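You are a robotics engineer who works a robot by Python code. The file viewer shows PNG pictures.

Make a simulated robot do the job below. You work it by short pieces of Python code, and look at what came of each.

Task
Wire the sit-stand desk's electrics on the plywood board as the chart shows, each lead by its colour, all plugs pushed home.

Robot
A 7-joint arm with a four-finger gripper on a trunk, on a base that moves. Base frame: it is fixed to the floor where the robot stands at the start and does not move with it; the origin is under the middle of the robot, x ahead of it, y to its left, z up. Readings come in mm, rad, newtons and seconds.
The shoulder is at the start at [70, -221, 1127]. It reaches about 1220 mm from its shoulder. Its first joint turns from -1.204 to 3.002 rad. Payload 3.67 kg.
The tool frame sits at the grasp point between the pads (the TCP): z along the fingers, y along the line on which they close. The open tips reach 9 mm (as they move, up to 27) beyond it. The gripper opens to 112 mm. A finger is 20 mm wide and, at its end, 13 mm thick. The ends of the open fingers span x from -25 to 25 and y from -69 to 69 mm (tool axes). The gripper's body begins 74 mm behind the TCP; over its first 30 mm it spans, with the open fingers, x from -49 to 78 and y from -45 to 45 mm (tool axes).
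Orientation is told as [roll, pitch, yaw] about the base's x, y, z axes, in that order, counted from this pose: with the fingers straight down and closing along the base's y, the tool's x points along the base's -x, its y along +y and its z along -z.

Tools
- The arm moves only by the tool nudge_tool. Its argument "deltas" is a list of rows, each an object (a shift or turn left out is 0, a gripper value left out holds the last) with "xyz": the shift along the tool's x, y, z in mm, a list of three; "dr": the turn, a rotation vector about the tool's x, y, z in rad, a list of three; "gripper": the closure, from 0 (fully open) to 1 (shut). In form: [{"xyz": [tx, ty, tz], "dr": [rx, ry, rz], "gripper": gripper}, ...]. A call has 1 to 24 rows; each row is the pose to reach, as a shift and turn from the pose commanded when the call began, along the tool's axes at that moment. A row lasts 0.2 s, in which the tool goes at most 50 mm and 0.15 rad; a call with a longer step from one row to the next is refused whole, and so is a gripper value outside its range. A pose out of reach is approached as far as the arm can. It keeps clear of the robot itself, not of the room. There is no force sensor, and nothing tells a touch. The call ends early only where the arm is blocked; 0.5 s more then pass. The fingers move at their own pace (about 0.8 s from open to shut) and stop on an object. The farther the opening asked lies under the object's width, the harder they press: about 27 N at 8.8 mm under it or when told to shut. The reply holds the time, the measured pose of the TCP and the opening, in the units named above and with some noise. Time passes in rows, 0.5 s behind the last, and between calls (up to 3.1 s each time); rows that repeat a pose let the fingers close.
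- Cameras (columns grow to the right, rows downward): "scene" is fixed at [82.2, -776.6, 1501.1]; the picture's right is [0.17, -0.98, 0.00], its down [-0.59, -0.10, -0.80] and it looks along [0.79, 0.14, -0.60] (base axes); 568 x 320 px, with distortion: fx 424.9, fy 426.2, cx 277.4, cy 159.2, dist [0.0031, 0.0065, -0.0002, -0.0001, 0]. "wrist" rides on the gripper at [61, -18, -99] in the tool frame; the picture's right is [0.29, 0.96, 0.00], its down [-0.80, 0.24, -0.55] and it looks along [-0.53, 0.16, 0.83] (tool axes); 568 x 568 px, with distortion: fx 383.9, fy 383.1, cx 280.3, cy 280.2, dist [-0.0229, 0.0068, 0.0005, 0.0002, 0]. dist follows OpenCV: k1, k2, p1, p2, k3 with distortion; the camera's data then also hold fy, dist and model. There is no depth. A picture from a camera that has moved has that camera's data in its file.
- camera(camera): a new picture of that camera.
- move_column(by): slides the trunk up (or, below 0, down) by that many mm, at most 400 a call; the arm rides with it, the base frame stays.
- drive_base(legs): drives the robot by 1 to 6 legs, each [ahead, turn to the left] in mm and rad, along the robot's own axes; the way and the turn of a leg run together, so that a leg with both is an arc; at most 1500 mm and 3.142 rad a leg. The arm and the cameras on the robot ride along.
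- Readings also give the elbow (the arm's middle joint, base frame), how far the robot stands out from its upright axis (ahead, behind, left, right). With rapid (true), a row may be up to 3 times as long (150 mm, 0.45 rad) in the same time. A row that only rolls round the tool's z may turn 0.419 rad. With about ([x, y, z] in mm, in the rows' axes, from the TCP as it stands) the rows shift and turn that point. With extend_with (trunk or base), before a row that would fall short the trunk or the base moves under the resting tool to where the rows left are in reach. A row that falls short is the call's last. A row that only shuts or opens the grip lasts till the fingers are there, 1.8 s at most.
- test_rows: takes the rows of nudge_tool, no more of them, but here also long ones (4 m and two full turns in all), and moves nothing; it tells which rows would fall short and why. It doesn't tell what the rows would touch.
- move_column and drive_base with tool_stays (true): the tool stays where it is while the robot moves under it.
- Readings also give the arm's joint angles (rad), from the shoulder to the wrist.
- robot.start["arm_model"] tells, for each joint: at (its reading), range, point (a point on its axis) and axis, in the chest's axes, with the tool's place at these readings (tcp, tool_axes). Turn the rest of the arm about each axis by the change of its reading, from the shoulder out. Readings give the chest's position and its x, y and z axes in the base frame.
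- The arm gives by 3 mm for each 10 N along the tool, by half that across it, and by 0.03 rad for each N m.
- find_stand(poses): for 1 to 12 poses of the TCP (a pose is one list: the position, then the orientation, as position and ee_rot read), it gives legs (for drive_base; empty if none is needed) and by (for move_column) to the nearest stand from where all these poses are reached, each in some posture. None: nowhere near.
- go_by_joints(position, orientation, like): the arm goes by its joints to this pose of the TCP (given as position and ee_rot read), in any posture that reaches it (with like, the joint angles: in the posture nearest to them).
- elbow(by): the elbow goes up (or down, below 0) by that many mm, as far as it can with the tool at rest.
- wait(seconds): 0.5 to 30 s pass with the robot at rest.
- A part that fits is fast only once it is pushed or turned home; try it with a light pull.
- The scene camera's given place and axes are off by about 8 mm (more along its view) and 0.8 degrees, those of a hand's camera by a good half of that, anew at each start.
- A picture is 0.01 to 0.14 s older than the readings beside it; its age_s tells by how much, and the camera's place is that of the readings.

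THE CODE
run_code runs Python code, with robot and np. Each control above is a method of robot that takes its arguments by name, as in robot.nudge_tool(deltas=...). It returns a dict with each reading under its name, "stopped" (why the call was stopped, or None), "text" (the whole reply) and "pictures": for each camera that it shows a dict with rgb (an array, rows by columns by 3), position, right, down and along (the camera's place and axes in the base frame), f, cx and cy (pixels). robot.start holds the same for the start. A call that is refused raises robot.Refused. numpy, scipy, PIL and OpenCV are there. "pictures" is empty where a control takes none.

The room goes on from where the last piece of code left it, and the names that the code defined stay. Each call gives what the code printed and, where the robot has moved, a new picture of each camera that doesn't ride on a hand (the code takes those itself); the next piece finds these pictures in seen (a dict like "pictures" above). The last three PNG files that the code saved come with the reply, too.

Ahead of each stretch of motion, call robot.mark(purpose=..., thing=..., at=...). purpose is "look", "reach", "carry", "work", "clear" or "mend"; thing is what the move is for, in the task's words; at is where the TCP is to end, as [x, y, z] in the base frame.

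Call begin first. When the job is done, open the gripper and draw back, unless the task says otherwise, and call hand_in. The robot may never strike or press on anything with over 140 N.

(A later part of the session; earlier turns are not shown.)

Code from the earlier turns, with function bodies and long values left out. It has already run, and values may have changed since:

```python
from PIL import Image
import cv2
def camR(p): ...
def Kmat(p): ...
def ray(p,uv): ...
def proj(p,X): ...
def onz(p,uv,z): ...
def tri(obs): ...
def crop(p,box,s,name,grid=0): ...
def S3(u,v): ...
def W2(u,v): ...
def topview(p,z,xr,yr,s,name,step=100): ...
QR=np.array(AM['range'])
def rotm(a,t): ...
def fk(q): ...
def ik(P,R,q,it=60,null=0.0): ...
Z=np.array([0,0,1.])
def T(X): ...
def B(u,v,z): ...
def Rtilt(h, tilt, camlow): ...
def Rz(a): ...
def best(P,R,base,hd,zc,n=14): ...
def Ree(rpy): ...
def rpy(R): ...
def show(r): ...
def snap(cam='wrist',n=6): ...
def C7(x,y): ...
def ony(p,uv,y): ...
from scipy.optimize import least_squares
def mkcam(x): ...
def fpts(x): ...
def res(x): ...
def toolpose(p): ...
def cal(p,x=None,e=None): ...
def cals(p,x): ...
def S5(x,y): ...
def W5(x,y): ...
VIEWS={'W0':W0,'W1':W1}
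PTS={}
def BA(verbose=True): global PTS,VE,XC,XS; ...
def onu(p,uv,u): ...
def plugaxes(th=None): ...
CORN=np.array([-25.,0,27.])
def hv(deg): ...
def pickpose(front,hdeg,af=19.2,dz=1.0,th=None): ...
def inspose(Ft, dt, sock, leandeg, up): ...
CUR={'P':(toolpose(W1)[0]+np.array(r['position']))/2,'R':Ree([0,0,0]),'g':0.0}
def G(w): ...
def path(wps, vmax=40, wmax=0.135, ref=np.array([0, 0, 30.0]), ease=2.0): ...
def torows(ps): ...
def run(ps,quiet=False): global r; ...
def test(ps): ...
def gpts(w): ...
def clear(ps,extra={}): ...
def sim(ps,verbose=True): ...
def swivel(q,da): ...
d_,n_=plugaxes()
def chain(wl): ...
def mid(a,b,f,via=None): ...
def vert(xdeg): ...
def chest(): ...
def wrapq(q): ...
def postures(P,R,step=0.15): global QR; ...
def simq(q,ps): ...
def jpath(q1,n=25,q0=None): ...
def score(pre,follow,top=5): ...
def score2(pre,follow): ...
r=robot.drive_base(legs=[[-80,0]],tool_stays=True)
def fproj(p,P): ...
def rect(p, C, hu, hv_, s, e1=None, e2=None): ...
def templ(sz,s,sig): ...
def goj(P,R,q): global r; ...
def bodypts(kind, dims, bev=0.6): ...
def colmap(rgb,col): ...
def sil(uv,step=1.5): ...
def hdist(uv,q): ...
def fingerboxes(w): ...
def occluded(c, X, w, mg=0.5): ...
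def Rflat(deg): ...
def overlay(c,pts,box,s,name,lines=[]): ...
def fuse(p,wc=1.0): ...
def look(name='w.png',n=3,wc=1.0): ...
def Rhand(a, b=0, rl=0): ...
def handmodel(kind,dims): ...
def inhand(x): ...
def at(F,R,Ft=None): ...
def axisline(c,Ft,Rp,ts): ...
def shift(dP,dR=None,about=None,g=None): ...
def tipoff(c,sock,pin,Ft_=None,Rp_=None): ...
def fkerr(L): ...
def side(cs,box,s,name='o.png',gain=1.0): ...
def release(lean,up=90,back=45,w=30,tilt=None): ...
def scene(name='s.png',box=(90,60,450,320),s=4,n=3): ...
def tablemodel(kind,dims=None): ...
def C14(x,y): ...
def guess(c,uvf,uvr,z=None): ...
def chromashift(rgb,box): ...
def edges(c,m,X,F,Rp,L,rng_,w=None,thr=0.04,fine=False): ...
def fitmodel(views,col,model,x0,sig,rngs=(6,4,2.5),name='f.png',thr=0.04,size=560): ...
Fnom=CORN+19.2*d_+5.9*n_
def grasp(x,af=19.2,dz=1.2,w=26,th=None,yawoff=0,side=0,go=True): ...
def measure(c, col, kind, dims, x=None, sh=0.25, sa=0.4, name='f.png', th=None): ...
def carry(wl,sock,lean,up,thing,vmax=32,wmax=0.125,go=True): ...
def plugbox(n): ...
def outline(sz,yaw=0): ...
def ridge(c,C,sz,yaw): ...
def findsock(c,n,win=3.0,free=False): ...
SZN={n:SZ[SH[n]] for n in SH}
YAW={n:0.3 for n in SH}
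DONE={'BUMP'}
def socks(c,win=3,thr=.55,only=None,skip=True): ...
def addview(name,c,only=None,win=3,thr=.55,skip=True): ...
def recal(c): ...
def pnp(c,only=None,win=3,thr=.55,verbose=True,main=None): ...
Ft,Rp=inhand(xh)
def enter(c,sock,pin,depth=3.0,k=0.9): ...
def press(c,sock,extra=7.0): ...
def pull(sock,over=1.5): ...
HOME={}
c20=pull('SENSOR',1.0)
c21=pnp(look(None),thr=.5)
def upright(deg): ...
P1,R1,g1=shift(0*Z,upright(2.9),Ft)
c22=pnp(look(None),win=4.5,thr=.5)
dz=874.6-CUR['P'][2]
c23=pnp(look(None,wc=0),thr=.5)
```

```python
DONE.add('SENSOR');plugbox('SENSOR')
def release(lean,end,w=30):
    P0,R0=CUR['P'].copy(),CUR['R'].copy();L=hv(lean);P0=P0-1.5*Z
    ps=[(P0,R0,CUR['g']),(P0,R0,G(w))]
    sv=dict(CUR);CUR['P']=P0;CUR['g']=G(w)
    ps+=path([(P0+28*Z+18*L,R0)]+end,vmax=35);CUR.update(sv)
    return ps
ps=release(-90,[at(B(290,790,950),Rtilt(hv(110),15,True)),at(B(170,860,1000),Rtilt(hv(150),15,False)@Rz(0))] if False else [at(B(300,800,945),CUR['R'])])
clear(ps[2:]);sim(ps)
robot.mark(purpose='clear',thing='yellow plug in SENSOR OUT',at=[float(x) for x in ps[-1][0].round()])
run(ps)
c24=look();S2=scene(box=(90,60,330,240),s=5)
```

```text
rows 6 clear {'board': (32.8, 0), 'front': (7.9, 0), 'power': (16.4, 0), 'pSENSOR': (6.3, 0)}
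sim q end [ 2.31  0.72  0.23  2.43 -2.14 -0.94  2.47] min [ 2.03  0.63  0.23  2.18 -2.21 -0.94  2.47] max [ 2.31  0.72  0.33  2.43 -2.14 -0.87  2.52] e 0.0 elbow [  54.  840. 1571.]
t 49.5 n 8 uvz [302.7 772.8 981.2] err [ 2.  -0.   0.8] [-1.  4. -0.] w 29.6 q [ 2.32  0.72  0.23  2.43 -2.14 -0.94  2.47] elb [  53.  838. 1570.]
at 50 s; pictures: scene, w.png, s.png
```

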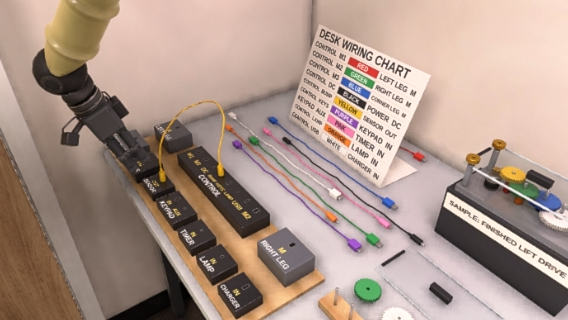

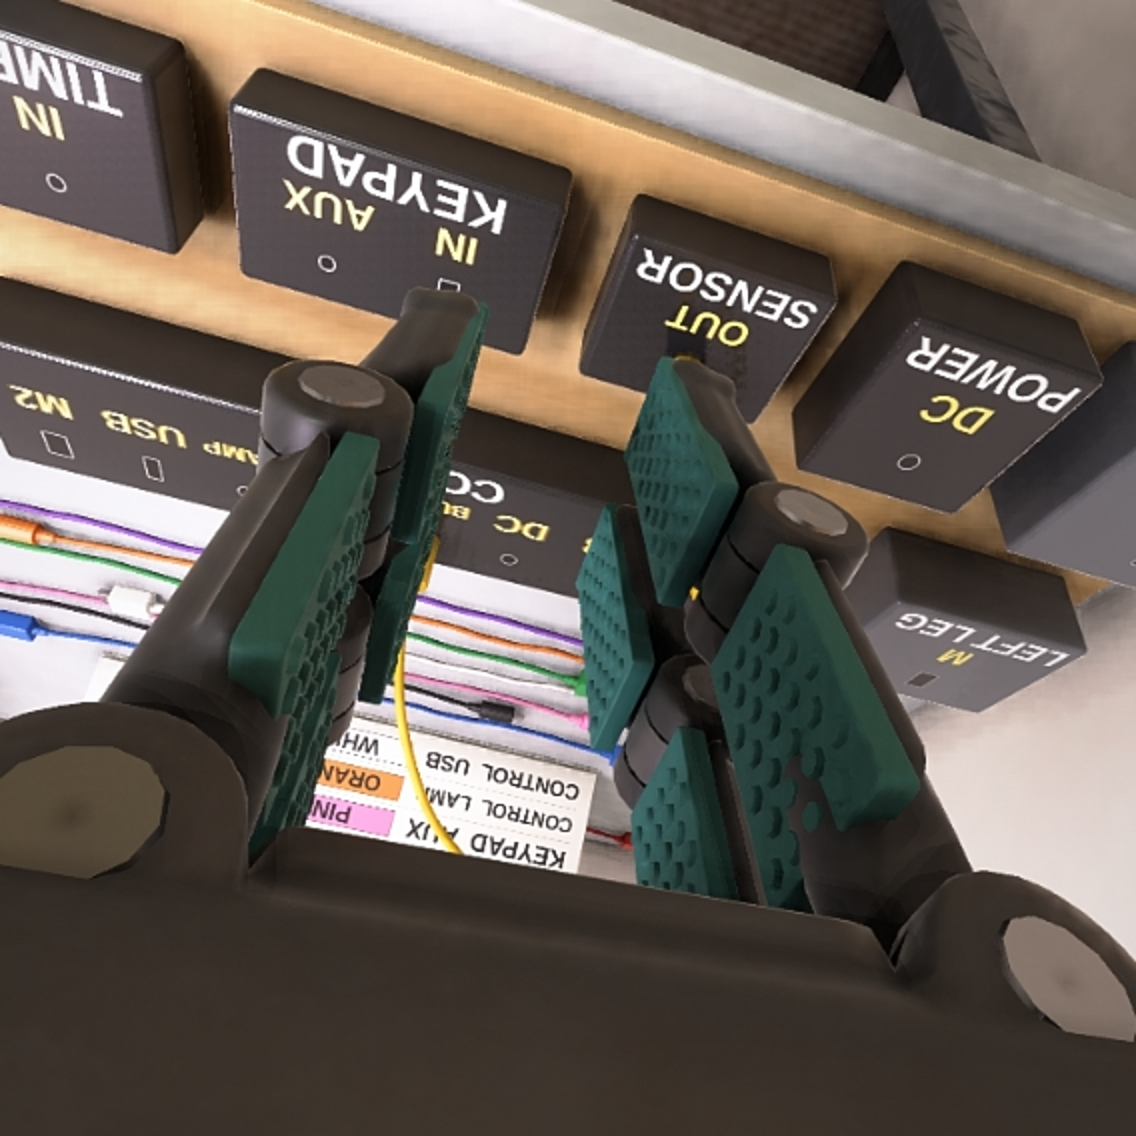

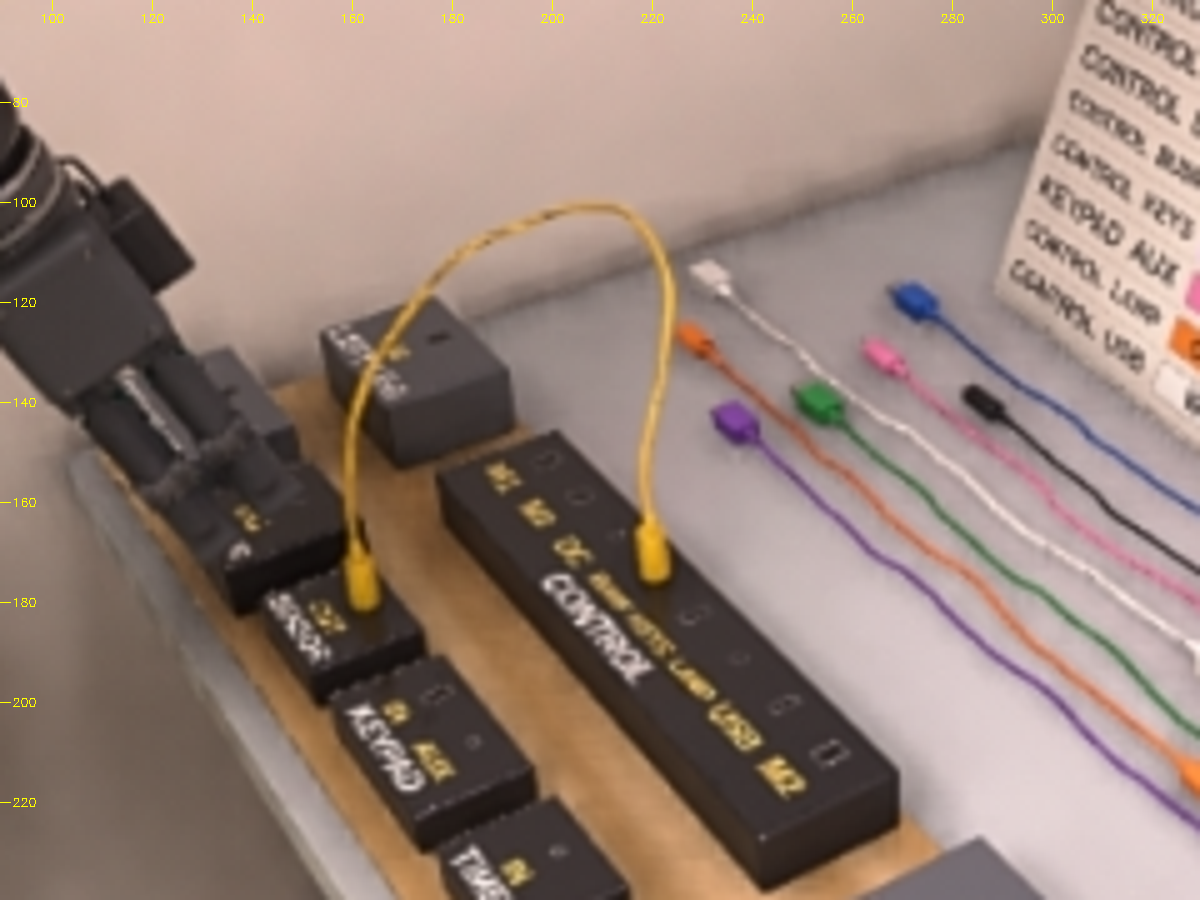

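```python
from scipy.interpolate import BSpline
ARCH={}
def fitarch(name,A,Bp,dA,dB,obs,L=435,init=None,n=9):
    k=3;t=np.r_[np.zeros(k),np.linspace(0,1,n-k+1),np.ones(k)];s=np.linspace(0,1,90);M=BSpline.design_matrix(s,t,k).toarray();st=L/(n-k)/3
    def cur(x): return M@np.vstack([A,A+dA*st,x.reshape(-1,3),Bp+dB*st,Bp])
    f_=np.linspace(0,1,n-2)[1:-1,None];x0=(A*(1-f_)+Bp*f_+Z*170*np.sin(f_*np.pi)**.7) if init is None else np.array(init)
    def f(x):
        C=cur(x);o=[(np.linalg.norm(np.diff(C,axis=0),axis=1)-L/89)*2,np.diff(C,2,axis=0).ravel()*3]
        for c,pts in obs:
            uv=fproj(c,C);a=uv[:-1];e=uv[1:]-a;q=np.array(pts)[:,None];tt=np.clip(((q-a)*e).sum(2)/(e*e).sum(1),0,1);o.append(np.linalg.norm(a+tt[...,None]*e-q,axis=2).min(1))
        return np.concatenate(o)
    s_=least_squares(f,np.ravel(x0));C=cur(s_.x);ARCH[name]=C;print(name,T(C[::8]).round().tolist(),'cost',round(s_.cost,1));return C
def SP(pts,box,s): return [(box[0]+x/s-.5,box[1]+y/s-.5) for x,y in pts]
fitarch('yellow',PTS['BUMP']+35*Z,PTS['SENSOR']+35*Z,Z,Z,[(S2,SP([(647,480),(660,380),(669,300),(655,245),(615,210),(560,211),(480,243),(420,300),(370,375),(350,450),(355,530)],(90,60),5)),(c24,SP([(399,660),(402,730),(420,800),(455,848)],(0,0),2))])
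addview('W24',c24,['TIMER','AUX','POWER','M2','USB','DC','LLEG']);BA(False);print({k:T(PTS[k]).round(1) for k in('POWER','LLEG','DC','AUX','TIMER')})
print('red L',T(onz(c24,W2(630,841),805)),T(onz(c24,W2(590,834),802)))
GP0=gpts
def archclear(ps,qs=None):
    out={};c,Rb=chest()
    for i,(P,R,g) in enumerate(ps):
        w=max(13,112*(1-g))
        for n,C in ARCH.items():
            X=(C-P)@R;ds=[]
            for lo,hi in [((-25,-w/2-20,-74),(25,w/2+20,27)),((-36,-43,-150),(36,43,-74)),((-49,-25,-135),(-30,25,-90)),((40,-36,-135),(80,0,-88)),((-45,-45,-265),(45,45,-150))]:
                q=np.maximum(np.array(lo)-X,X-np.array(hi));ds.append((np.linalg.norm(np.maximum(q,0),axis=1)+np.minimum(q.max(1),0)).min())
            if qs is not None:
                pj=fk(qs[i])[2];a=c+Rb@pj[3];b=c+Rb@pj[5];tt=np.clip((C-a)@(b-a)/((b-a)@(b-a)),0,1);ds.append(np.linalg.norm(a+tt[:,None]*(b-a)-C,axis=1).min()-55)
            k=int(np.argmin(ds))
            if n not in out or ds[k]<out[n][0]:out[n]=(round(float(ds[k])),i,['fingers','body','block','camera','wrist','forearm'][k])
    print('arches',{k:v for k,v in out.items() if v[0]<45})
def jcheck(q,q0=None):
    jp,E=jpath(q,q0=q0);q0=np.array(r['joint angles']) if q0 is None else q0;clear(jp);archclear(jp,[q0+(q-q0)*t for t in np.linspace(0,1,25)]);print('tip',np.array([T(p+R@CORN) for p,R,g in jp[::4]]).round().tolist(),'elbow u',E[:,0].min().round(),E[:,0].max().round())
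pk=pickpose(B(-71,1106.4,0),179.3);pre=(pk[0]+55*Z,pk[1]);ins=inspose(Fnom,d_,PTS['KEYS'],180,0)
qc=score(pre,[[pk],[at(B(-50,1100,860),Rtilt(hv(180),60,False)),at(B(130,1020,915),Rtilt(hv(180),10,False)),ins]],3)
jcheck(qc[0])
```

```text
yellow [[279.0, 969.0, 882.0], [284.0, 976.0, 919.0], [300.0, 995.0, 949.0], [327.0, 1015.0, 970.0], [361.0, 1022.0, 982.0], [395.0, 1007.0, 988.0], [416.0, 977.0, 982.0], [417.0, 941.0, 969.0], [405.0, 906.0, 954.0], [386.0, 877.0, 938.0], [365.0, 855.0, 912.0], [354.0, 846.0, 877.0]] cost 38.9
W24 {'TIMER': (0.9, [-0.4, -0.2]), 'AUX': (0.95, [-0.5, -0.1]), 'POWER': (0.88, [-0.4, -0.1]), 'M2': (0.78, [-0.0, -0.4]), 'USB': (0.78, [-0.3, -0.5]), 'DC': (0.83, [-0.3, -0.1])}
{'POWER': array([444.3, 848.5, 846.1]), 'LLEG': array([533.4, 968.9, 857. ]), 'DC': array([318.9, 968.6, 847.5]), 'AUX': array([229.2, 844.9, 837.7]), 'TIMER': array([144.3, 844.6, 837.8])}
red L [ 559.508 1485.17   805.   ] [ 517.698 1498.078  802.   ]
1.06 [ 1.83  0.86  0.15  1.39 -1.6  -1.53 -0.37] mg 0.49 j6 0.65 dq 0.16 elbow u -242..53 zmin 1333 end [ 2.26  1.43  0.31  1.91 -1.49 -0.65 -0.46]
1.06 [ 1.84  0.77  0.02  1.39 -1.49 -1.43 -0.38] mg 0.42 j6 0.60 dq 0.13 elbow u -226..90 zmin 1342 end [ 2.33  1.38  0.2   1.91 -1.46 -0.6  -0.47]
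1.05 [ 1.79  0.95  0.29  1.39 -1.71 -1.63 -0.38] mg 0.39 j6 0.70 dq 0.17 elbow u -250..18 zmin 1321 end [ 2.13  1.47  0.47  1.91 -1.53 -0.7  -0.46]
rows 25 clear {'ctl': (18.3, 12), 'pBUMP': (21.2, 8)}
arches {'yellow': (16, 19, 'wrist')}
tip [[301.0, 807.0, 967.0], [275.0, 892.0, 935.0], [230.0, 966.0, 905.0], [170.0, 1024.0, 879.0], [99.0, 1067.0, 860.0], [23.0, 1093.0, 852.0], [-52.0, 1106.0, 856.0]] elbow u 32.0 55.0
at 50 s; pictures: none, as the robot has not moved
```

```python
def evalpath(wls,show_=True):
    ps=chain(wls);qs,E,em=simq(np.array(r['joint angles']),ps);mg=np.minimum(qs-QR[:,0],QR[:,1]-qs).min(0)
    if show_:
        clear(ps);archclear(ps,qs);print('margins',mg.round(2),'j6min %.2f dq %.2f err %.3f'%(np.abs(qs[:,5]).min(),np.abs(np.diff(qs,axis=0)).max(),em),'elbow u',E[:,0].min().round(),E[:,0].max().round(),'zmin',E[:,2].min().round(),'end',qs[-1].round(2))
    return ps,qs
w1=[at(B(130,930,965),Rtilt(hv(215),15,False)),at(B(-30,1085,905),Rtilt(hv(183),58,False)),pre]
evalpath([w1]);
evalpath([w1,[pk],[at(B(-50,1100,860),Rtilt(hv(180),60,False)),at(B(130,1020,915),Rtilt(hv(180),10,False)),ins]]);
```

```text
rows 19 clear {}
arches {}
margins [0.31 1.07 2.36 0.09 0.74 0.68 0.59] j6min 0.53 dq 0.36 err 0.000 elbow u -98.0 121.0 zmin 1398.0 end [ 1.83  0.67 -0.1   1.39 -1.36 -1.32 -0.39]
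rows 37 clear {'table': (1.0, 21), 'board': (36.7, 36), 'ctl': (1.6, 36), 'pBUMP': (27.5, 36)}
arches {'yellow': (37, 36, 'fingers')}
margins [0.31 1.06 2.36 0.09 0.74 0.68 0.59] j6min 0.52 dq 0.36 err 0.000 elbow u -199.0 131.0 zmin 1346.0 end [ 2.38  1.3   0.08  1.91 -1.38 -0.52 -0.5 ]
at 50 s; pictures: none, as the robot has not moved
```

```python
robot.mark(purpose='reach',thing='purple lead, right plug',at=[float(x) for x in pk[0].round()])
run(path(w1))
c25=look()
x=fitmodel([(c25,30)],'purple',tablemodel('f'),[-71,1106.4,806.8,179.3,25.6,8.7,6.8],[4,4,.2,4,1,.7,.7])
S2=scene()
```

```text
t 53.7 n 19 uvz [ -35.4 1108.   889.3] err [0.1 2.1 0.3] [ 1. -5. -4.] w 29.6 q [ 1.84  0.67 -0.1   1.39 -1.36 -1.33 -0.4 ] elb [ 120.  892. 1398.] 
fit [ -70.47 1107.14  806.8   179.17   25.      8.65    7.02] n [62] med px 0.13
at 54 s; pictures: scene, w.png, f.png, s.png
```

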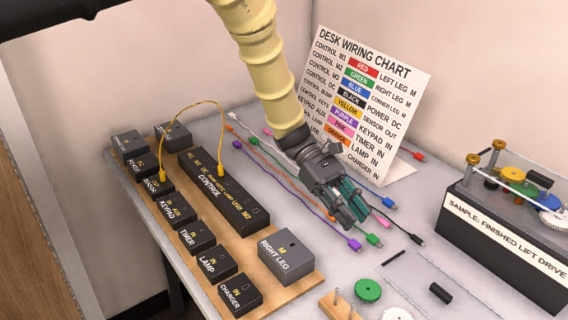

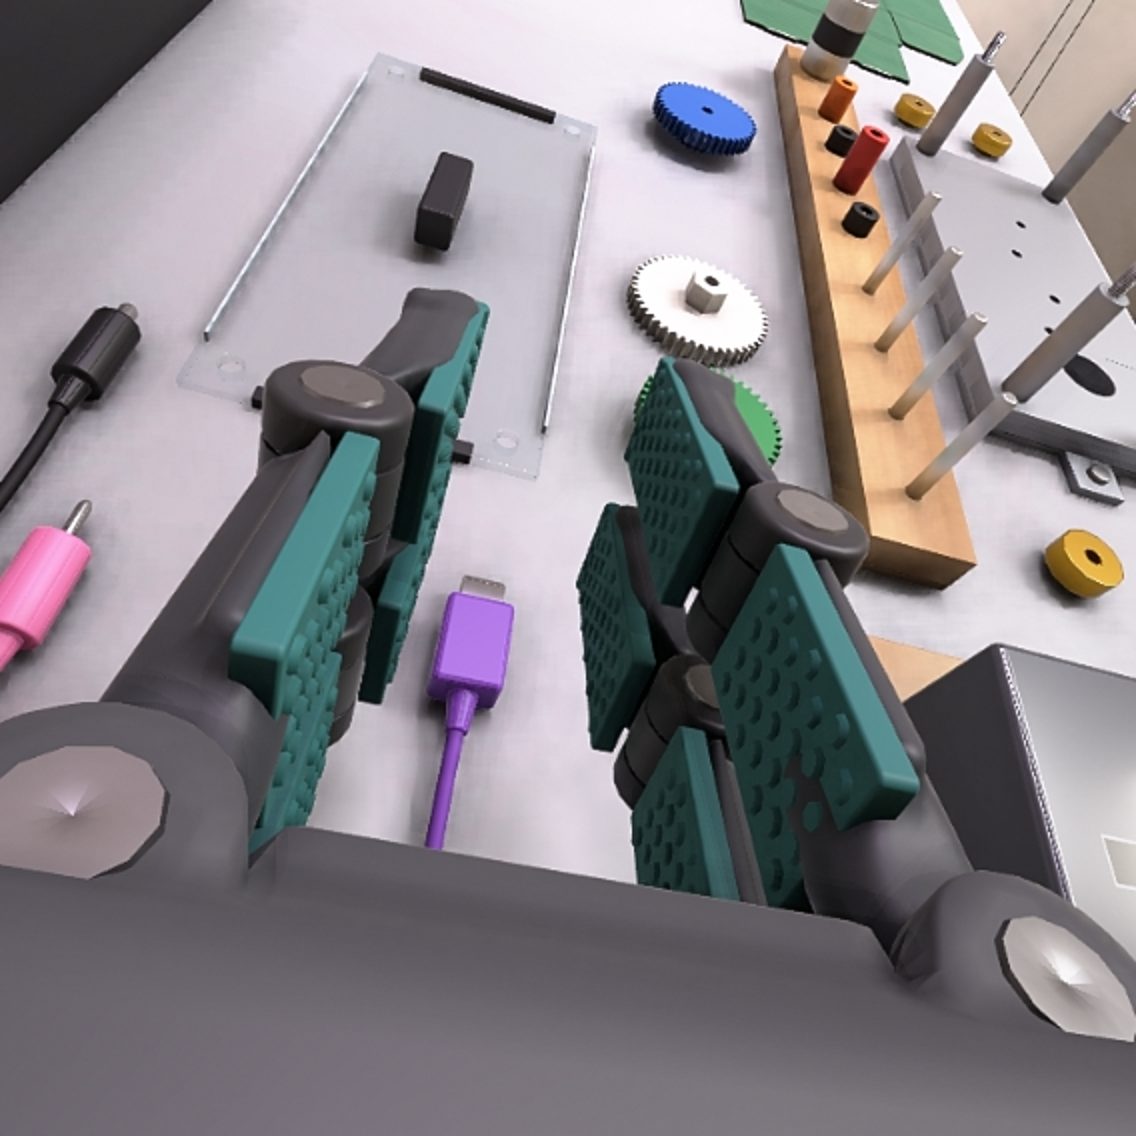

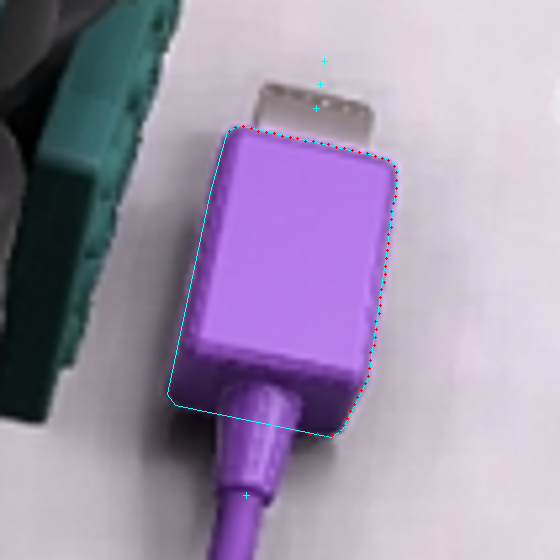

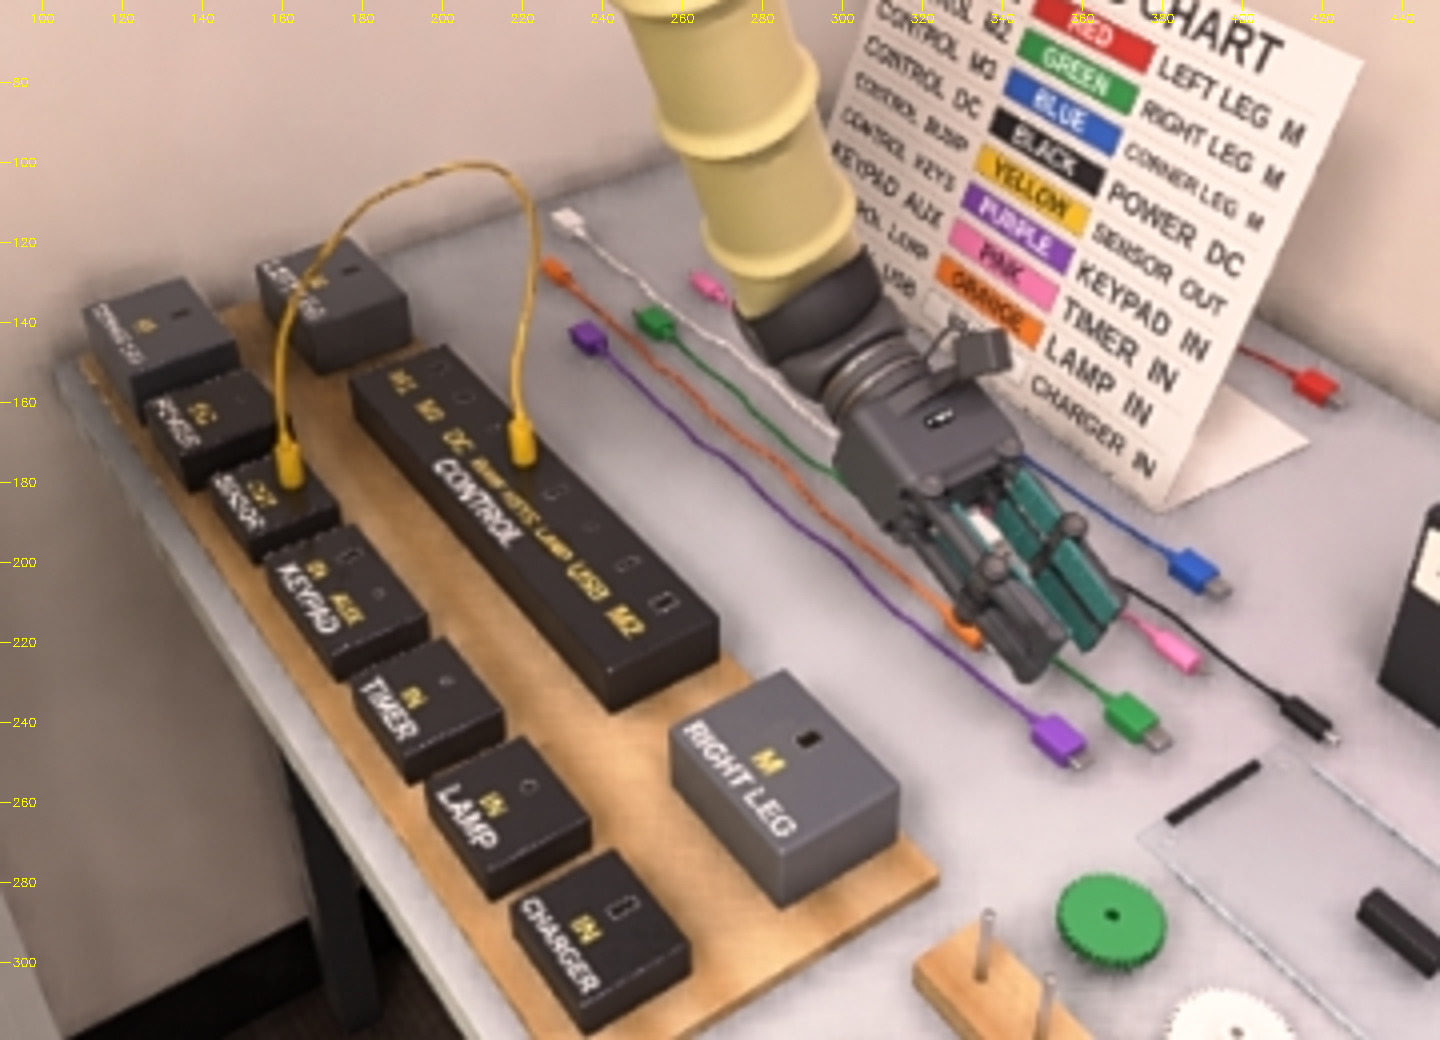

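```python
def fingerboxes(w):
    out=[];zt=26.6-(62.8-np.sqrt(62.8**2-min(44,abs(w/2-12))**2))
    for sy in(-1,1):
        for x0,x1 in((5,25),(-25,-5)):
            out.append(np.array([(x,sy*y,z) for x in(x0,x1) for y,z in((w/2,zt),(w/2+10,zt),(w/2+1.0,zt-44),(w/2+20,zt-50))]))
            out.append(np.array([(x,sy*y,z) for x in(x0,x1) for y,z in((w/2+2,zt-50),(w/2+20,zt-50),(13,-66),(34,-74))]))
    return out
CV={k:cal(VIEWS[k],e=VE[k]) for k in VIEWS}
xp=fitmodel([(CV['W3'],None),(CV['W5'],None),(c25,None)],'purple',tablemodel('f'),[-71,1106.4,806.8,179.3,25.6,8.7,6.8],[4,4,.2,4,1,.7,.7],name='f1.png')
x=fitmodel([(c25,None)],'purple',tablemodel('f'),xp,[4,4,.1,4,1,.7,.7],name=None)
DF=(25.2,8.65,6.95)
Pg,Rg=grasp(x,af=19.3,dz=2.3,w=27)
c26=look()
xh=measure(c26,'purple','f',DF)
```

```text
fit [ -70.88 1106.61  806.55  179.84   24.89    8.66    6.92] n [71, 85, 94] med px 0.37
fit [ -70.45 1107.23  806.55  178.7    24.87    8.61    7.29] n [102] med px 0.16
rows 5 clear {'table': (2.3, 4)}
t 55.7 n 7 uvz [ -34.9 1108.   834.7] err [ 0.1  1.6 -0.6] [ 2. -2. -3.] w 17.9 q [ 1.71  0.67 -0.04  1.3  -1.36 -1.31 -0.39] elb [ 127.  896. 1346.] 
prior h,a 5.46 20.92
fit [20.27  5.66 -0.19 21.06 -0.5  -0.1 ] n [76] med px 0.28
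at 56 s; pictures: scene, f1.png, w.png, f.png
```

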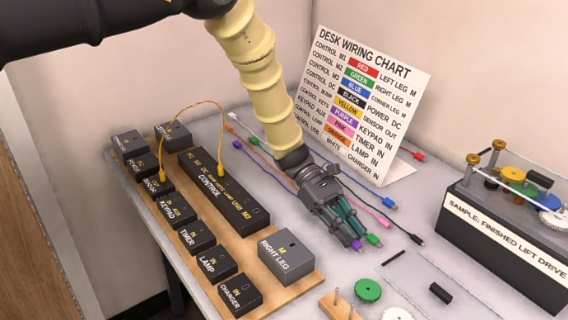

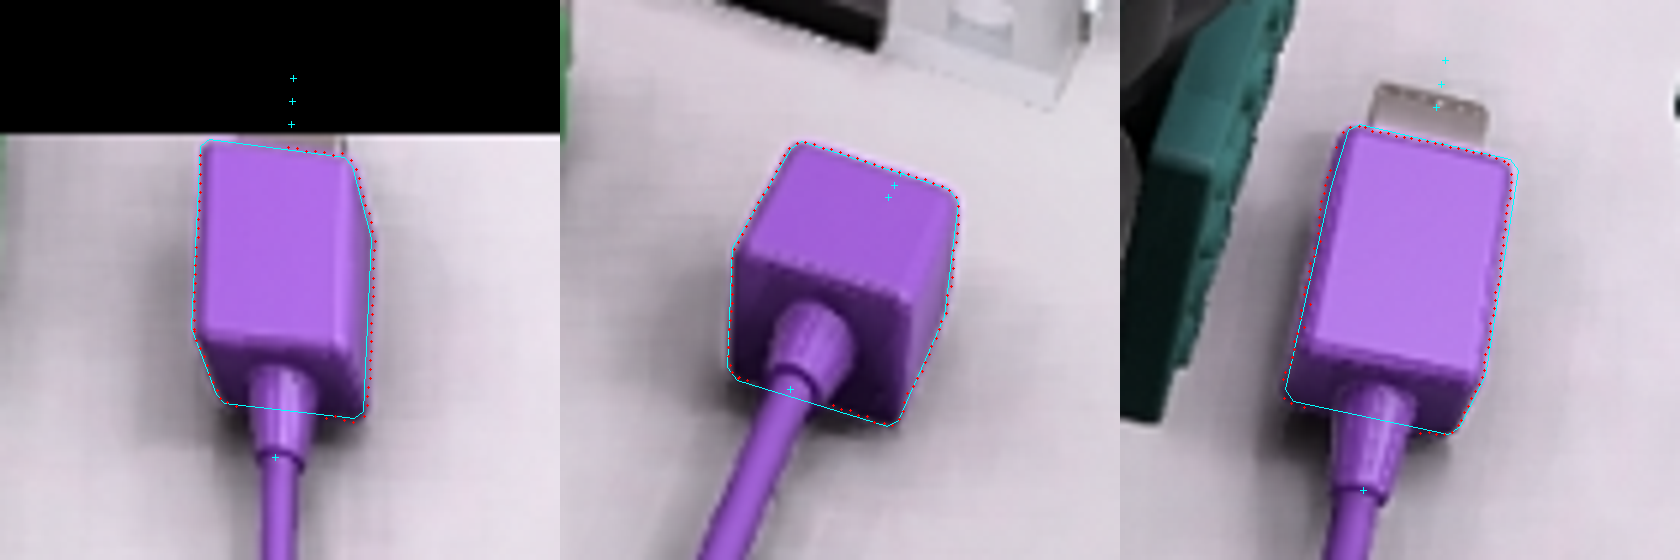

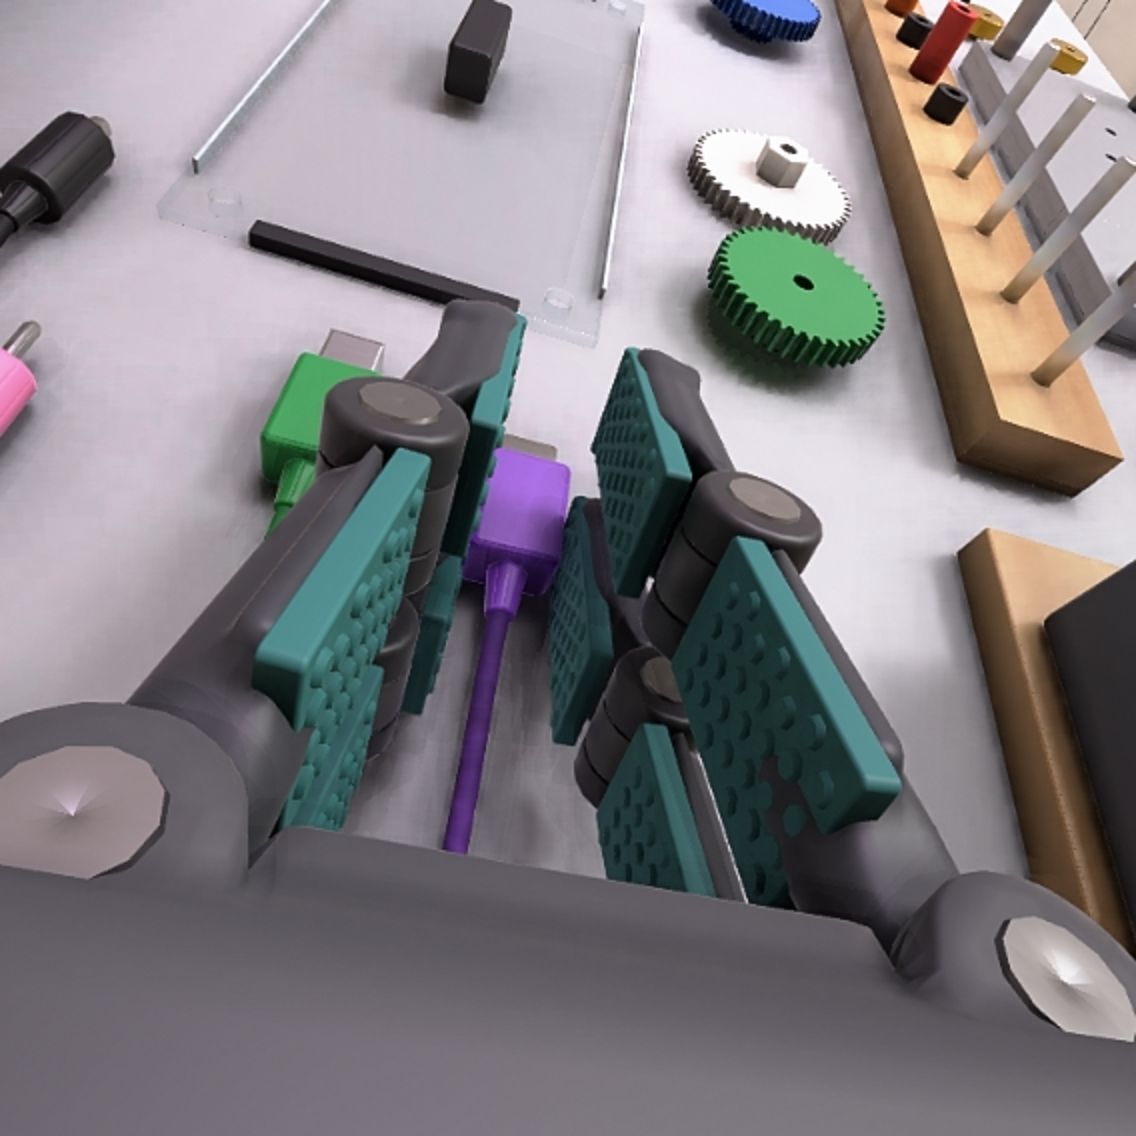

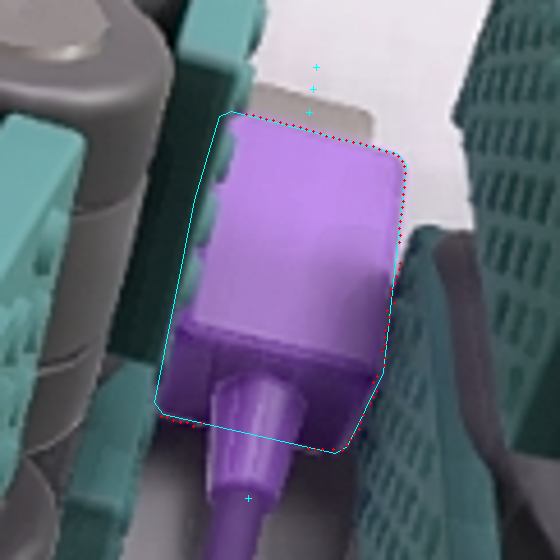

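```python
_bp=bodypts
_dirs=np.array([(np.cos(a)*np.cos(b),np.sin(a)*np.cos(b),np.sin(b)) for a in np.linspace(0,np.pi/2,4) for b in np.linspace(0,np.pi/2,4)])
def bodypts(kind,dims,bev=0.6):
    if kind=='r':return _bp(kind,dims,bev)
    L,w,h=dims[:3];b=dims[3] if len(dims)>3 else 1.6
    return np.vstack([np.array([-L/2,0,0])+np.array(s)*(np.array([L/2-b,w-b,h-b])+b*_dirs) for s in [(i,j,k) for i in(-1,1) for j in(-1,1) for k in(-1,1)]])
for c,w in((c25,None),(c26,17.9),(CV['W5'],None)):
    xx=fitmodel([(c,w)],'purple',tablemodel('f'),[-70.5,1107,806.9,179.3,25.6,9,7,1.6],[4,4,.1,4,1,.5,.3,1],name=None)
```

```text
fit [ -70.54 1107.19  806.9   178.8    25.39    8.69    7.06    1.71] n [102] med px 0.18
fit [ -71.37 1108.28  806.9   178.7    26.21    8.78    6.99    2.02] n [76] med px 0.17
fit [ -70.85 1106.53  806.9   179.41   25.42    8.91    6.92    1.85] n [84] med px 0.1
at 56 s; pictures: none, as the robot has not moved
```

```python
DF=(25.8,8.8,7.0,1.9)
xh=measure(c26,'purple','f',DF,name=None);Ft,Rp=inhand(xh)
def nosepts(c,Lp,w,h): return [c['Pt']+c['Rt']@(Ft+Rp@np.array([Lp,sy*w,sz*h])) for sy,sz in((-1,1),(1,1),(1,-1),(-1,-1),(-1,1))]
overlay(c26,[],(235,200,300,250),14,'o.png',[nosepts(c26,8,6,2.25)[:2]])
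def inspose(Ft,Rp_,sock,leandeg,up):
    if Rp_.ndim==1:
        dt=Rp_/np.linalg.norm(Rp_);y=np.array([0,1.,0]);y=y-dt*(y@dt);y/=np.linalg.norm(y);n=np.cross(y,dt)
    else: dt=Rp_[:,0];n=Rp_[:,2];y=np.cross(dt,n)
    L=hv(leandeg);R=np.array([L,np.cross(-Z,L),-Z]).T@np.array([n,y,dt])
    return sock+up*Z-R@Ft,R
def carry(wl,sock,lean,up,thing,vmax=32,wmax=0.125,go=True):
    Pi,Ri=inspose(Ft,Rp,PTS[sock],lean,up)
    ps=path(wl+[(Pi+22*Z+3*hv(lean),Ri),(Pi,Ri)],vmax=vmax,wmax=wmax);qs,E,em=simq(np.array(r['joint angles']),ps);clear(ps[2:]);archclear(ps,qs)
    print('margins',np.minimum(qs-QR[:,0],QR[:,1]-qs).min(0).round(2),'j6min %.2f dq %.2f err %.3f'%(np.abs(qs[:,5]).min(),np.abs(np.diff(qs,axis=0)).max(),em),'elbow u',E[:,0].min().round(),E[:,0].max().round(),'end',qs[-1].round(2))
    if go:
        robot.mark(purpose='carry',thing=thing,at=[float(x) for x in (Pi-up*Z).round()])
        run(ps+[ps[-1]])
    return ps
ps=carry([at(B(-62,1104,855),Rtilt(hv(180),62,False)),at(B(100,1030,915),Rtilt(hv(180),12,False))],'KEYS',180.3,13,'purple lead, plug for CONTROL KEYS')
c27=pnp(look(),main='KEYS')
X,ax=tipoff(c27,'KEYS',8)
side([c26,c27],(225,180,305,320),6,'o2.png',gain=1.4)
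```

```text
prior h,a 5.46 20.92
fit [20.52  5.59 -0.14 21.03 -0.38 -0.14] n [78] med px 0.22
rows 15 clear {'ctl': (15.8, 14), 'pBUMP': (27.2, 14)}
arches {'yellow': (34, 16, 'fingers')}
margins [0.36 1.08 2.45 0.57 1.48 0.71 2.51] j6min 0.56 dq 0.11 err 0.000 elbow u -216.0 123.0 end [ 2.47  1.32  0.04  1.92 -1.37 -0.56 -0.49]
t 59.9 n 18 uvz [213.4 967.3 897.7] err [ 1.7 -0.8  0.6] [3. 2. 2.] w 17.9 q [ 2.47  1.31  0.04  1.92 -1.36 -0.56 -0.5 ] elb [-209.  814. 1404.] 
pnp shift [-1.13 -0.09 -0.37] [ 0.1  0.  -1.4] {'USB': [0.2, -0.2], 'KIN': [-0.1, 0.1], 'AUX': [-0.2, 0.1], 'CLAMP': [0.0, 0.0]}
tip [-0.79 -0.74  4.61] axis [ 0.002 -0.003 -1.   ]
at 60 s; pictures: scene, o.png, w.png, o2.png
```

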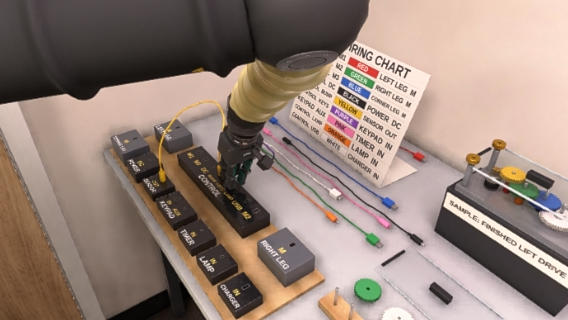

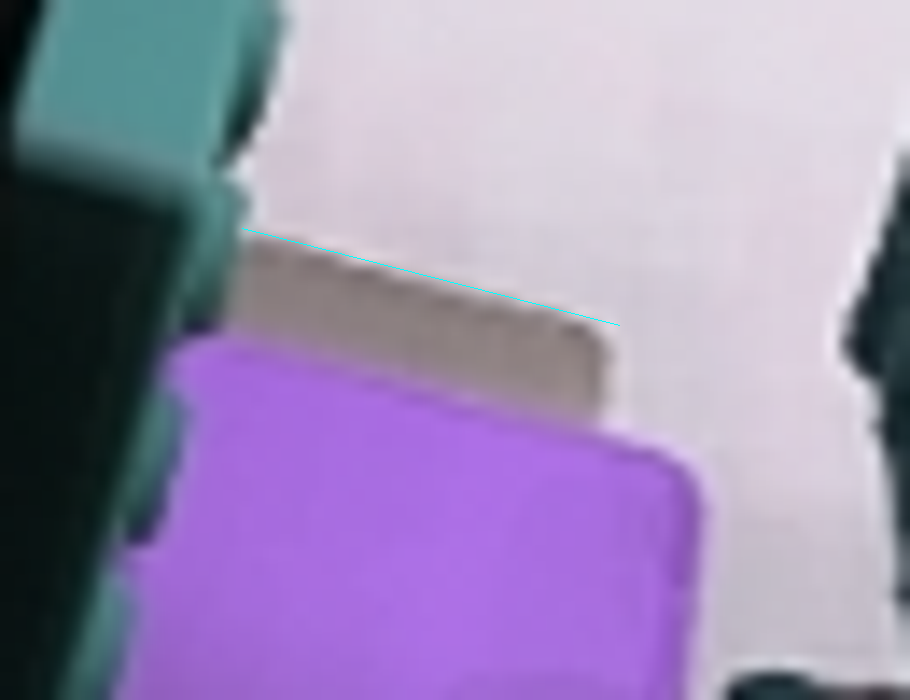

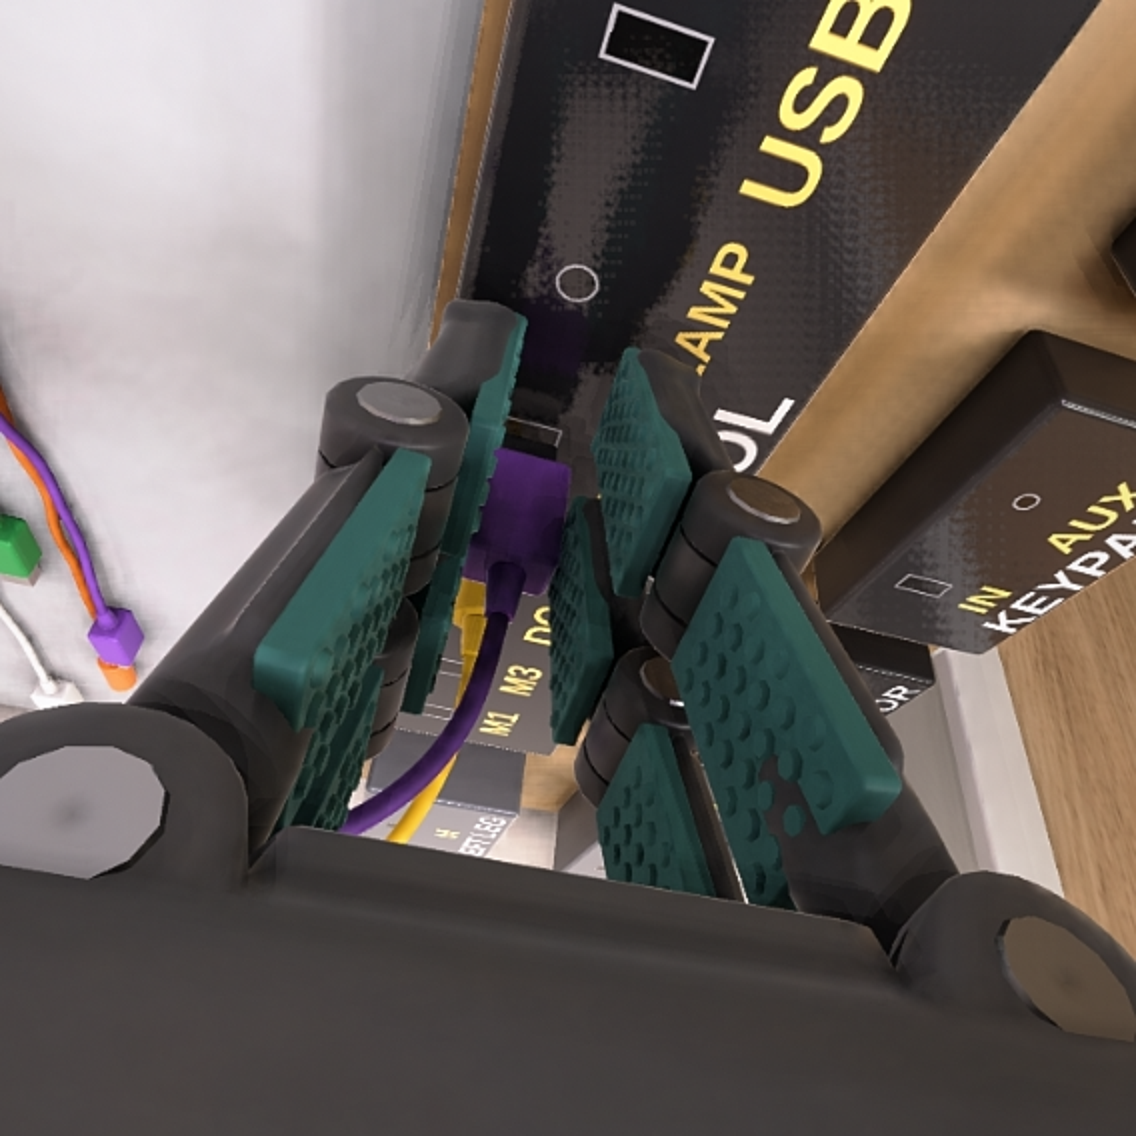

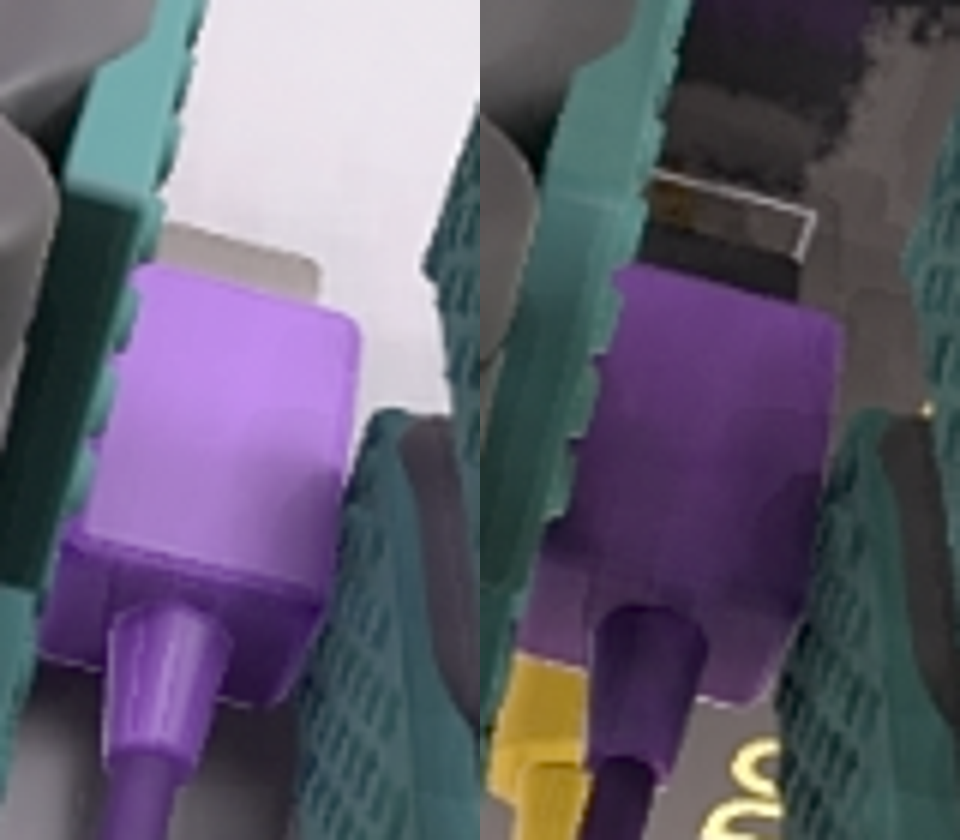

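```python
def sockline(n): 
    sz=SZN[n]
    if len(sz)==1: return [PTS[n]+sz[0]*hv(a) for a in range(0,361,15)]
    return [PTS[n]+a*sz[0]*hv(YAW[n])+b*sz[1]*hv(YAW[n]+90) for a,b in((-1,-1),(1,-1),(1,1),(-1,1),(-1,-1))]
def yawoff(c,sock):
    n=T(c['Rt']@Rp[:,2]);a=(np.degrees(np.arctan2(n[1],n[0]))-YAW[sock]+90)%180-90;print('yaw off',round(a,2));return a
def shown(c,sock,pin,nw,nh,name='o.png',box=(235,190,305,250)):
    cc=dict(c);cc['rgb']=(255*(c['rgb']/255.)**.6).astype('uint8');ft=[p+Z*(PTS[sock][2]-p[2]) for p in nosepts(c,pin,nw,nh)]
    a=np.array(Image.fromarray(cc['rgb']).crop(box).resize(((box[2]-box[0])*12,(box[3]-box[1])*12),Image.BICUBIC));to=lambda X:((fproj(c,np.array(X))-np.array(box[:2])+.5)*12-.5).round().astype(np.int32)
    cv2.polylines(a,[to(sockline(sock))],False,(255,0,0),1);cv2.polylines(a,[to(ft)],False,(0,255,255),1);cv2.polylines(a,[to(nosepts(c,pin,nw,nh)[:2])],False,(0,255,0),1);Image.fromarray(a).save(name)
yawoff(c27,'KEYS')
robot.mark(purpose='work',thing='purple plug into CONTROL KEYS',at=[float(x) for x in (CUR['P']-13*Z).round()])
dxy=-X*[1,1,0]*.9
run([shift(dxy*.6-2*Z),shift(dxy-(X[2]-1.0)*Z)])
c28=pnp(look(None),main='KEYS');X,ax=tipoff(c28,'KEYS',8);yawoff(c28,'KEYS');shown(c28,'KEYS',8,6,2.25)
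```

```text
yaw off 0.04
t 60.9 n 2 uvz [212.3 969.2 894. ] err [-0.1  0.4  0.5] [3. 2. 2.] w 17.9 q [ 2.43  1.32  0.07  1.92 -1.37 -0.56 -0.49] elb [-207.  816. 1404.] 
pnp shift [-0.72 -0.59 -0.24] [ 0.1  0.1 -1.2] {'USB': [0.1, -0.2], 'KIN': [-0.0, 0.1], 'AUX': [-0.2, 0.1], 'CLAMP': [0.1, 0.0]}
tip [-0.05  0.03  1.31] axis [ 0.002 -0.003 -1.   ]
yaw off 0.03
at 61 s; pictures: scene, o.png
```

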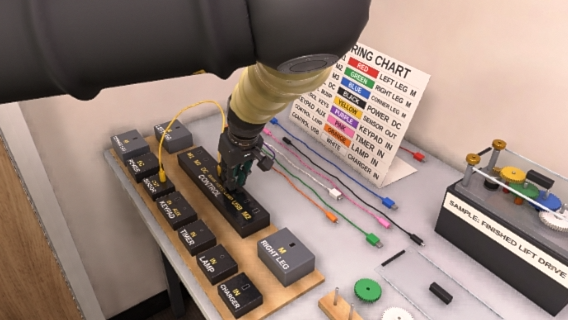

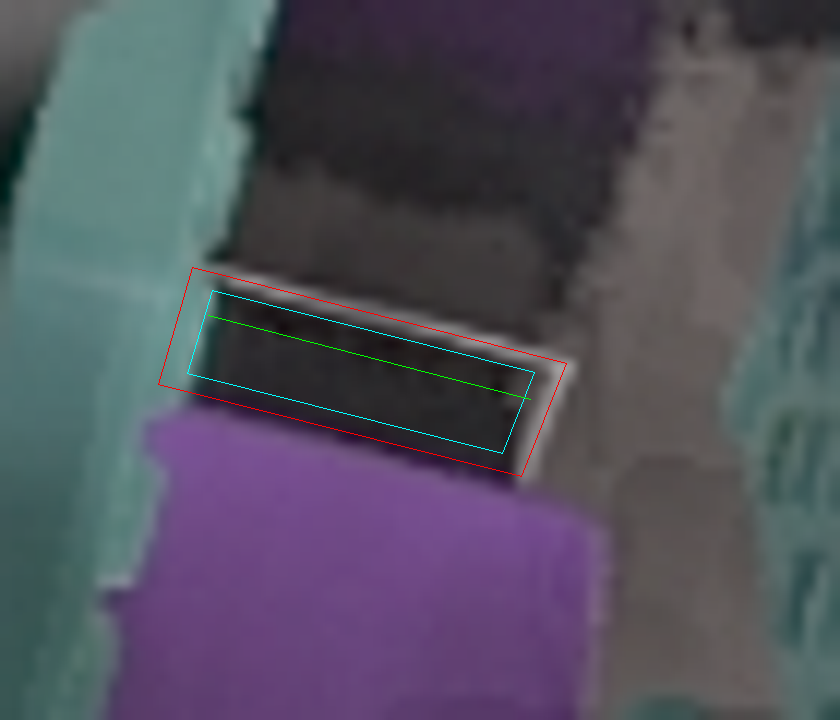

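```python
_look=look
def pnpl(name=None,**k): return pnp(look(name,wc=0),**k)
def enter(c,sock,pin,depth=3.0,k=0.9):
    X,ax=tipoff(c,sock,pin);dxy=-X*[1,1,0]*k;h=X[2]
    zs=([h*.45,h-1.0] if h>2.5 else [])+[h+depth*.35,h+depth];fs=([.6,1] if h>2.5 else [])+[1,1]
    run([shift(dxy*f-z*Z) for z,f in zip(zs,fs)])
    c2=pnpl();X2,ax=tipoff(c2,sock,pin);return c2,X2
def press(c,sock,extra=7.0):
    X,ax=tipoff(c,sock,0);h=X[2];HOME['z']=CUR['P'][2]-h
    zs=list(np.arange(3.5,h+extra-1,3.5))+[h+extra]
    run([shift(-z*Z) for z in zs]);c2=pnpl(thr=.5);tipoff(c2,sock,0);return c2
def pull(sock,over=2.0):
    dz=HOME['z']+over-CUR['P'][2];run([shift(dz*.55*Z),shift(dz*Z)]);c2=pnpl(thr=.5);tipoff(c2,sock,0);return c2
c29,X=enter(c28,'KEYS',8)
side([c28,c29],(225,170,305,320),6,gain=1.6)
```

```text
tip [-0.05  0.03  1.31] axis [ 0.002 -0.003 -1.   ]
t 61.5 n 2 uvz [212.4 969.3 890. ] err [-0.   0.5  0.8] [3. 5. 0.] w 17.9 q [ 2.41  1.32  0.08  1.91 -1.37 -0.55 -0.5 ] elb [-207.  815. 1404.] 
pnp shift [-0.59 -0.49 -0.26] [ 0.1  0.  -0.4] {'USB': [0.0, -0.1], 'KIN': [0.0, 0.0], 'AUX': [-0.2, 0.0], 'CLAMP': [0.2, 0.0]}
tip [ 0.31  0.04 -1.72] axis [ 0.004 -0.003 -1.   ]
at 62 s; pictures: scene, o.png
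```

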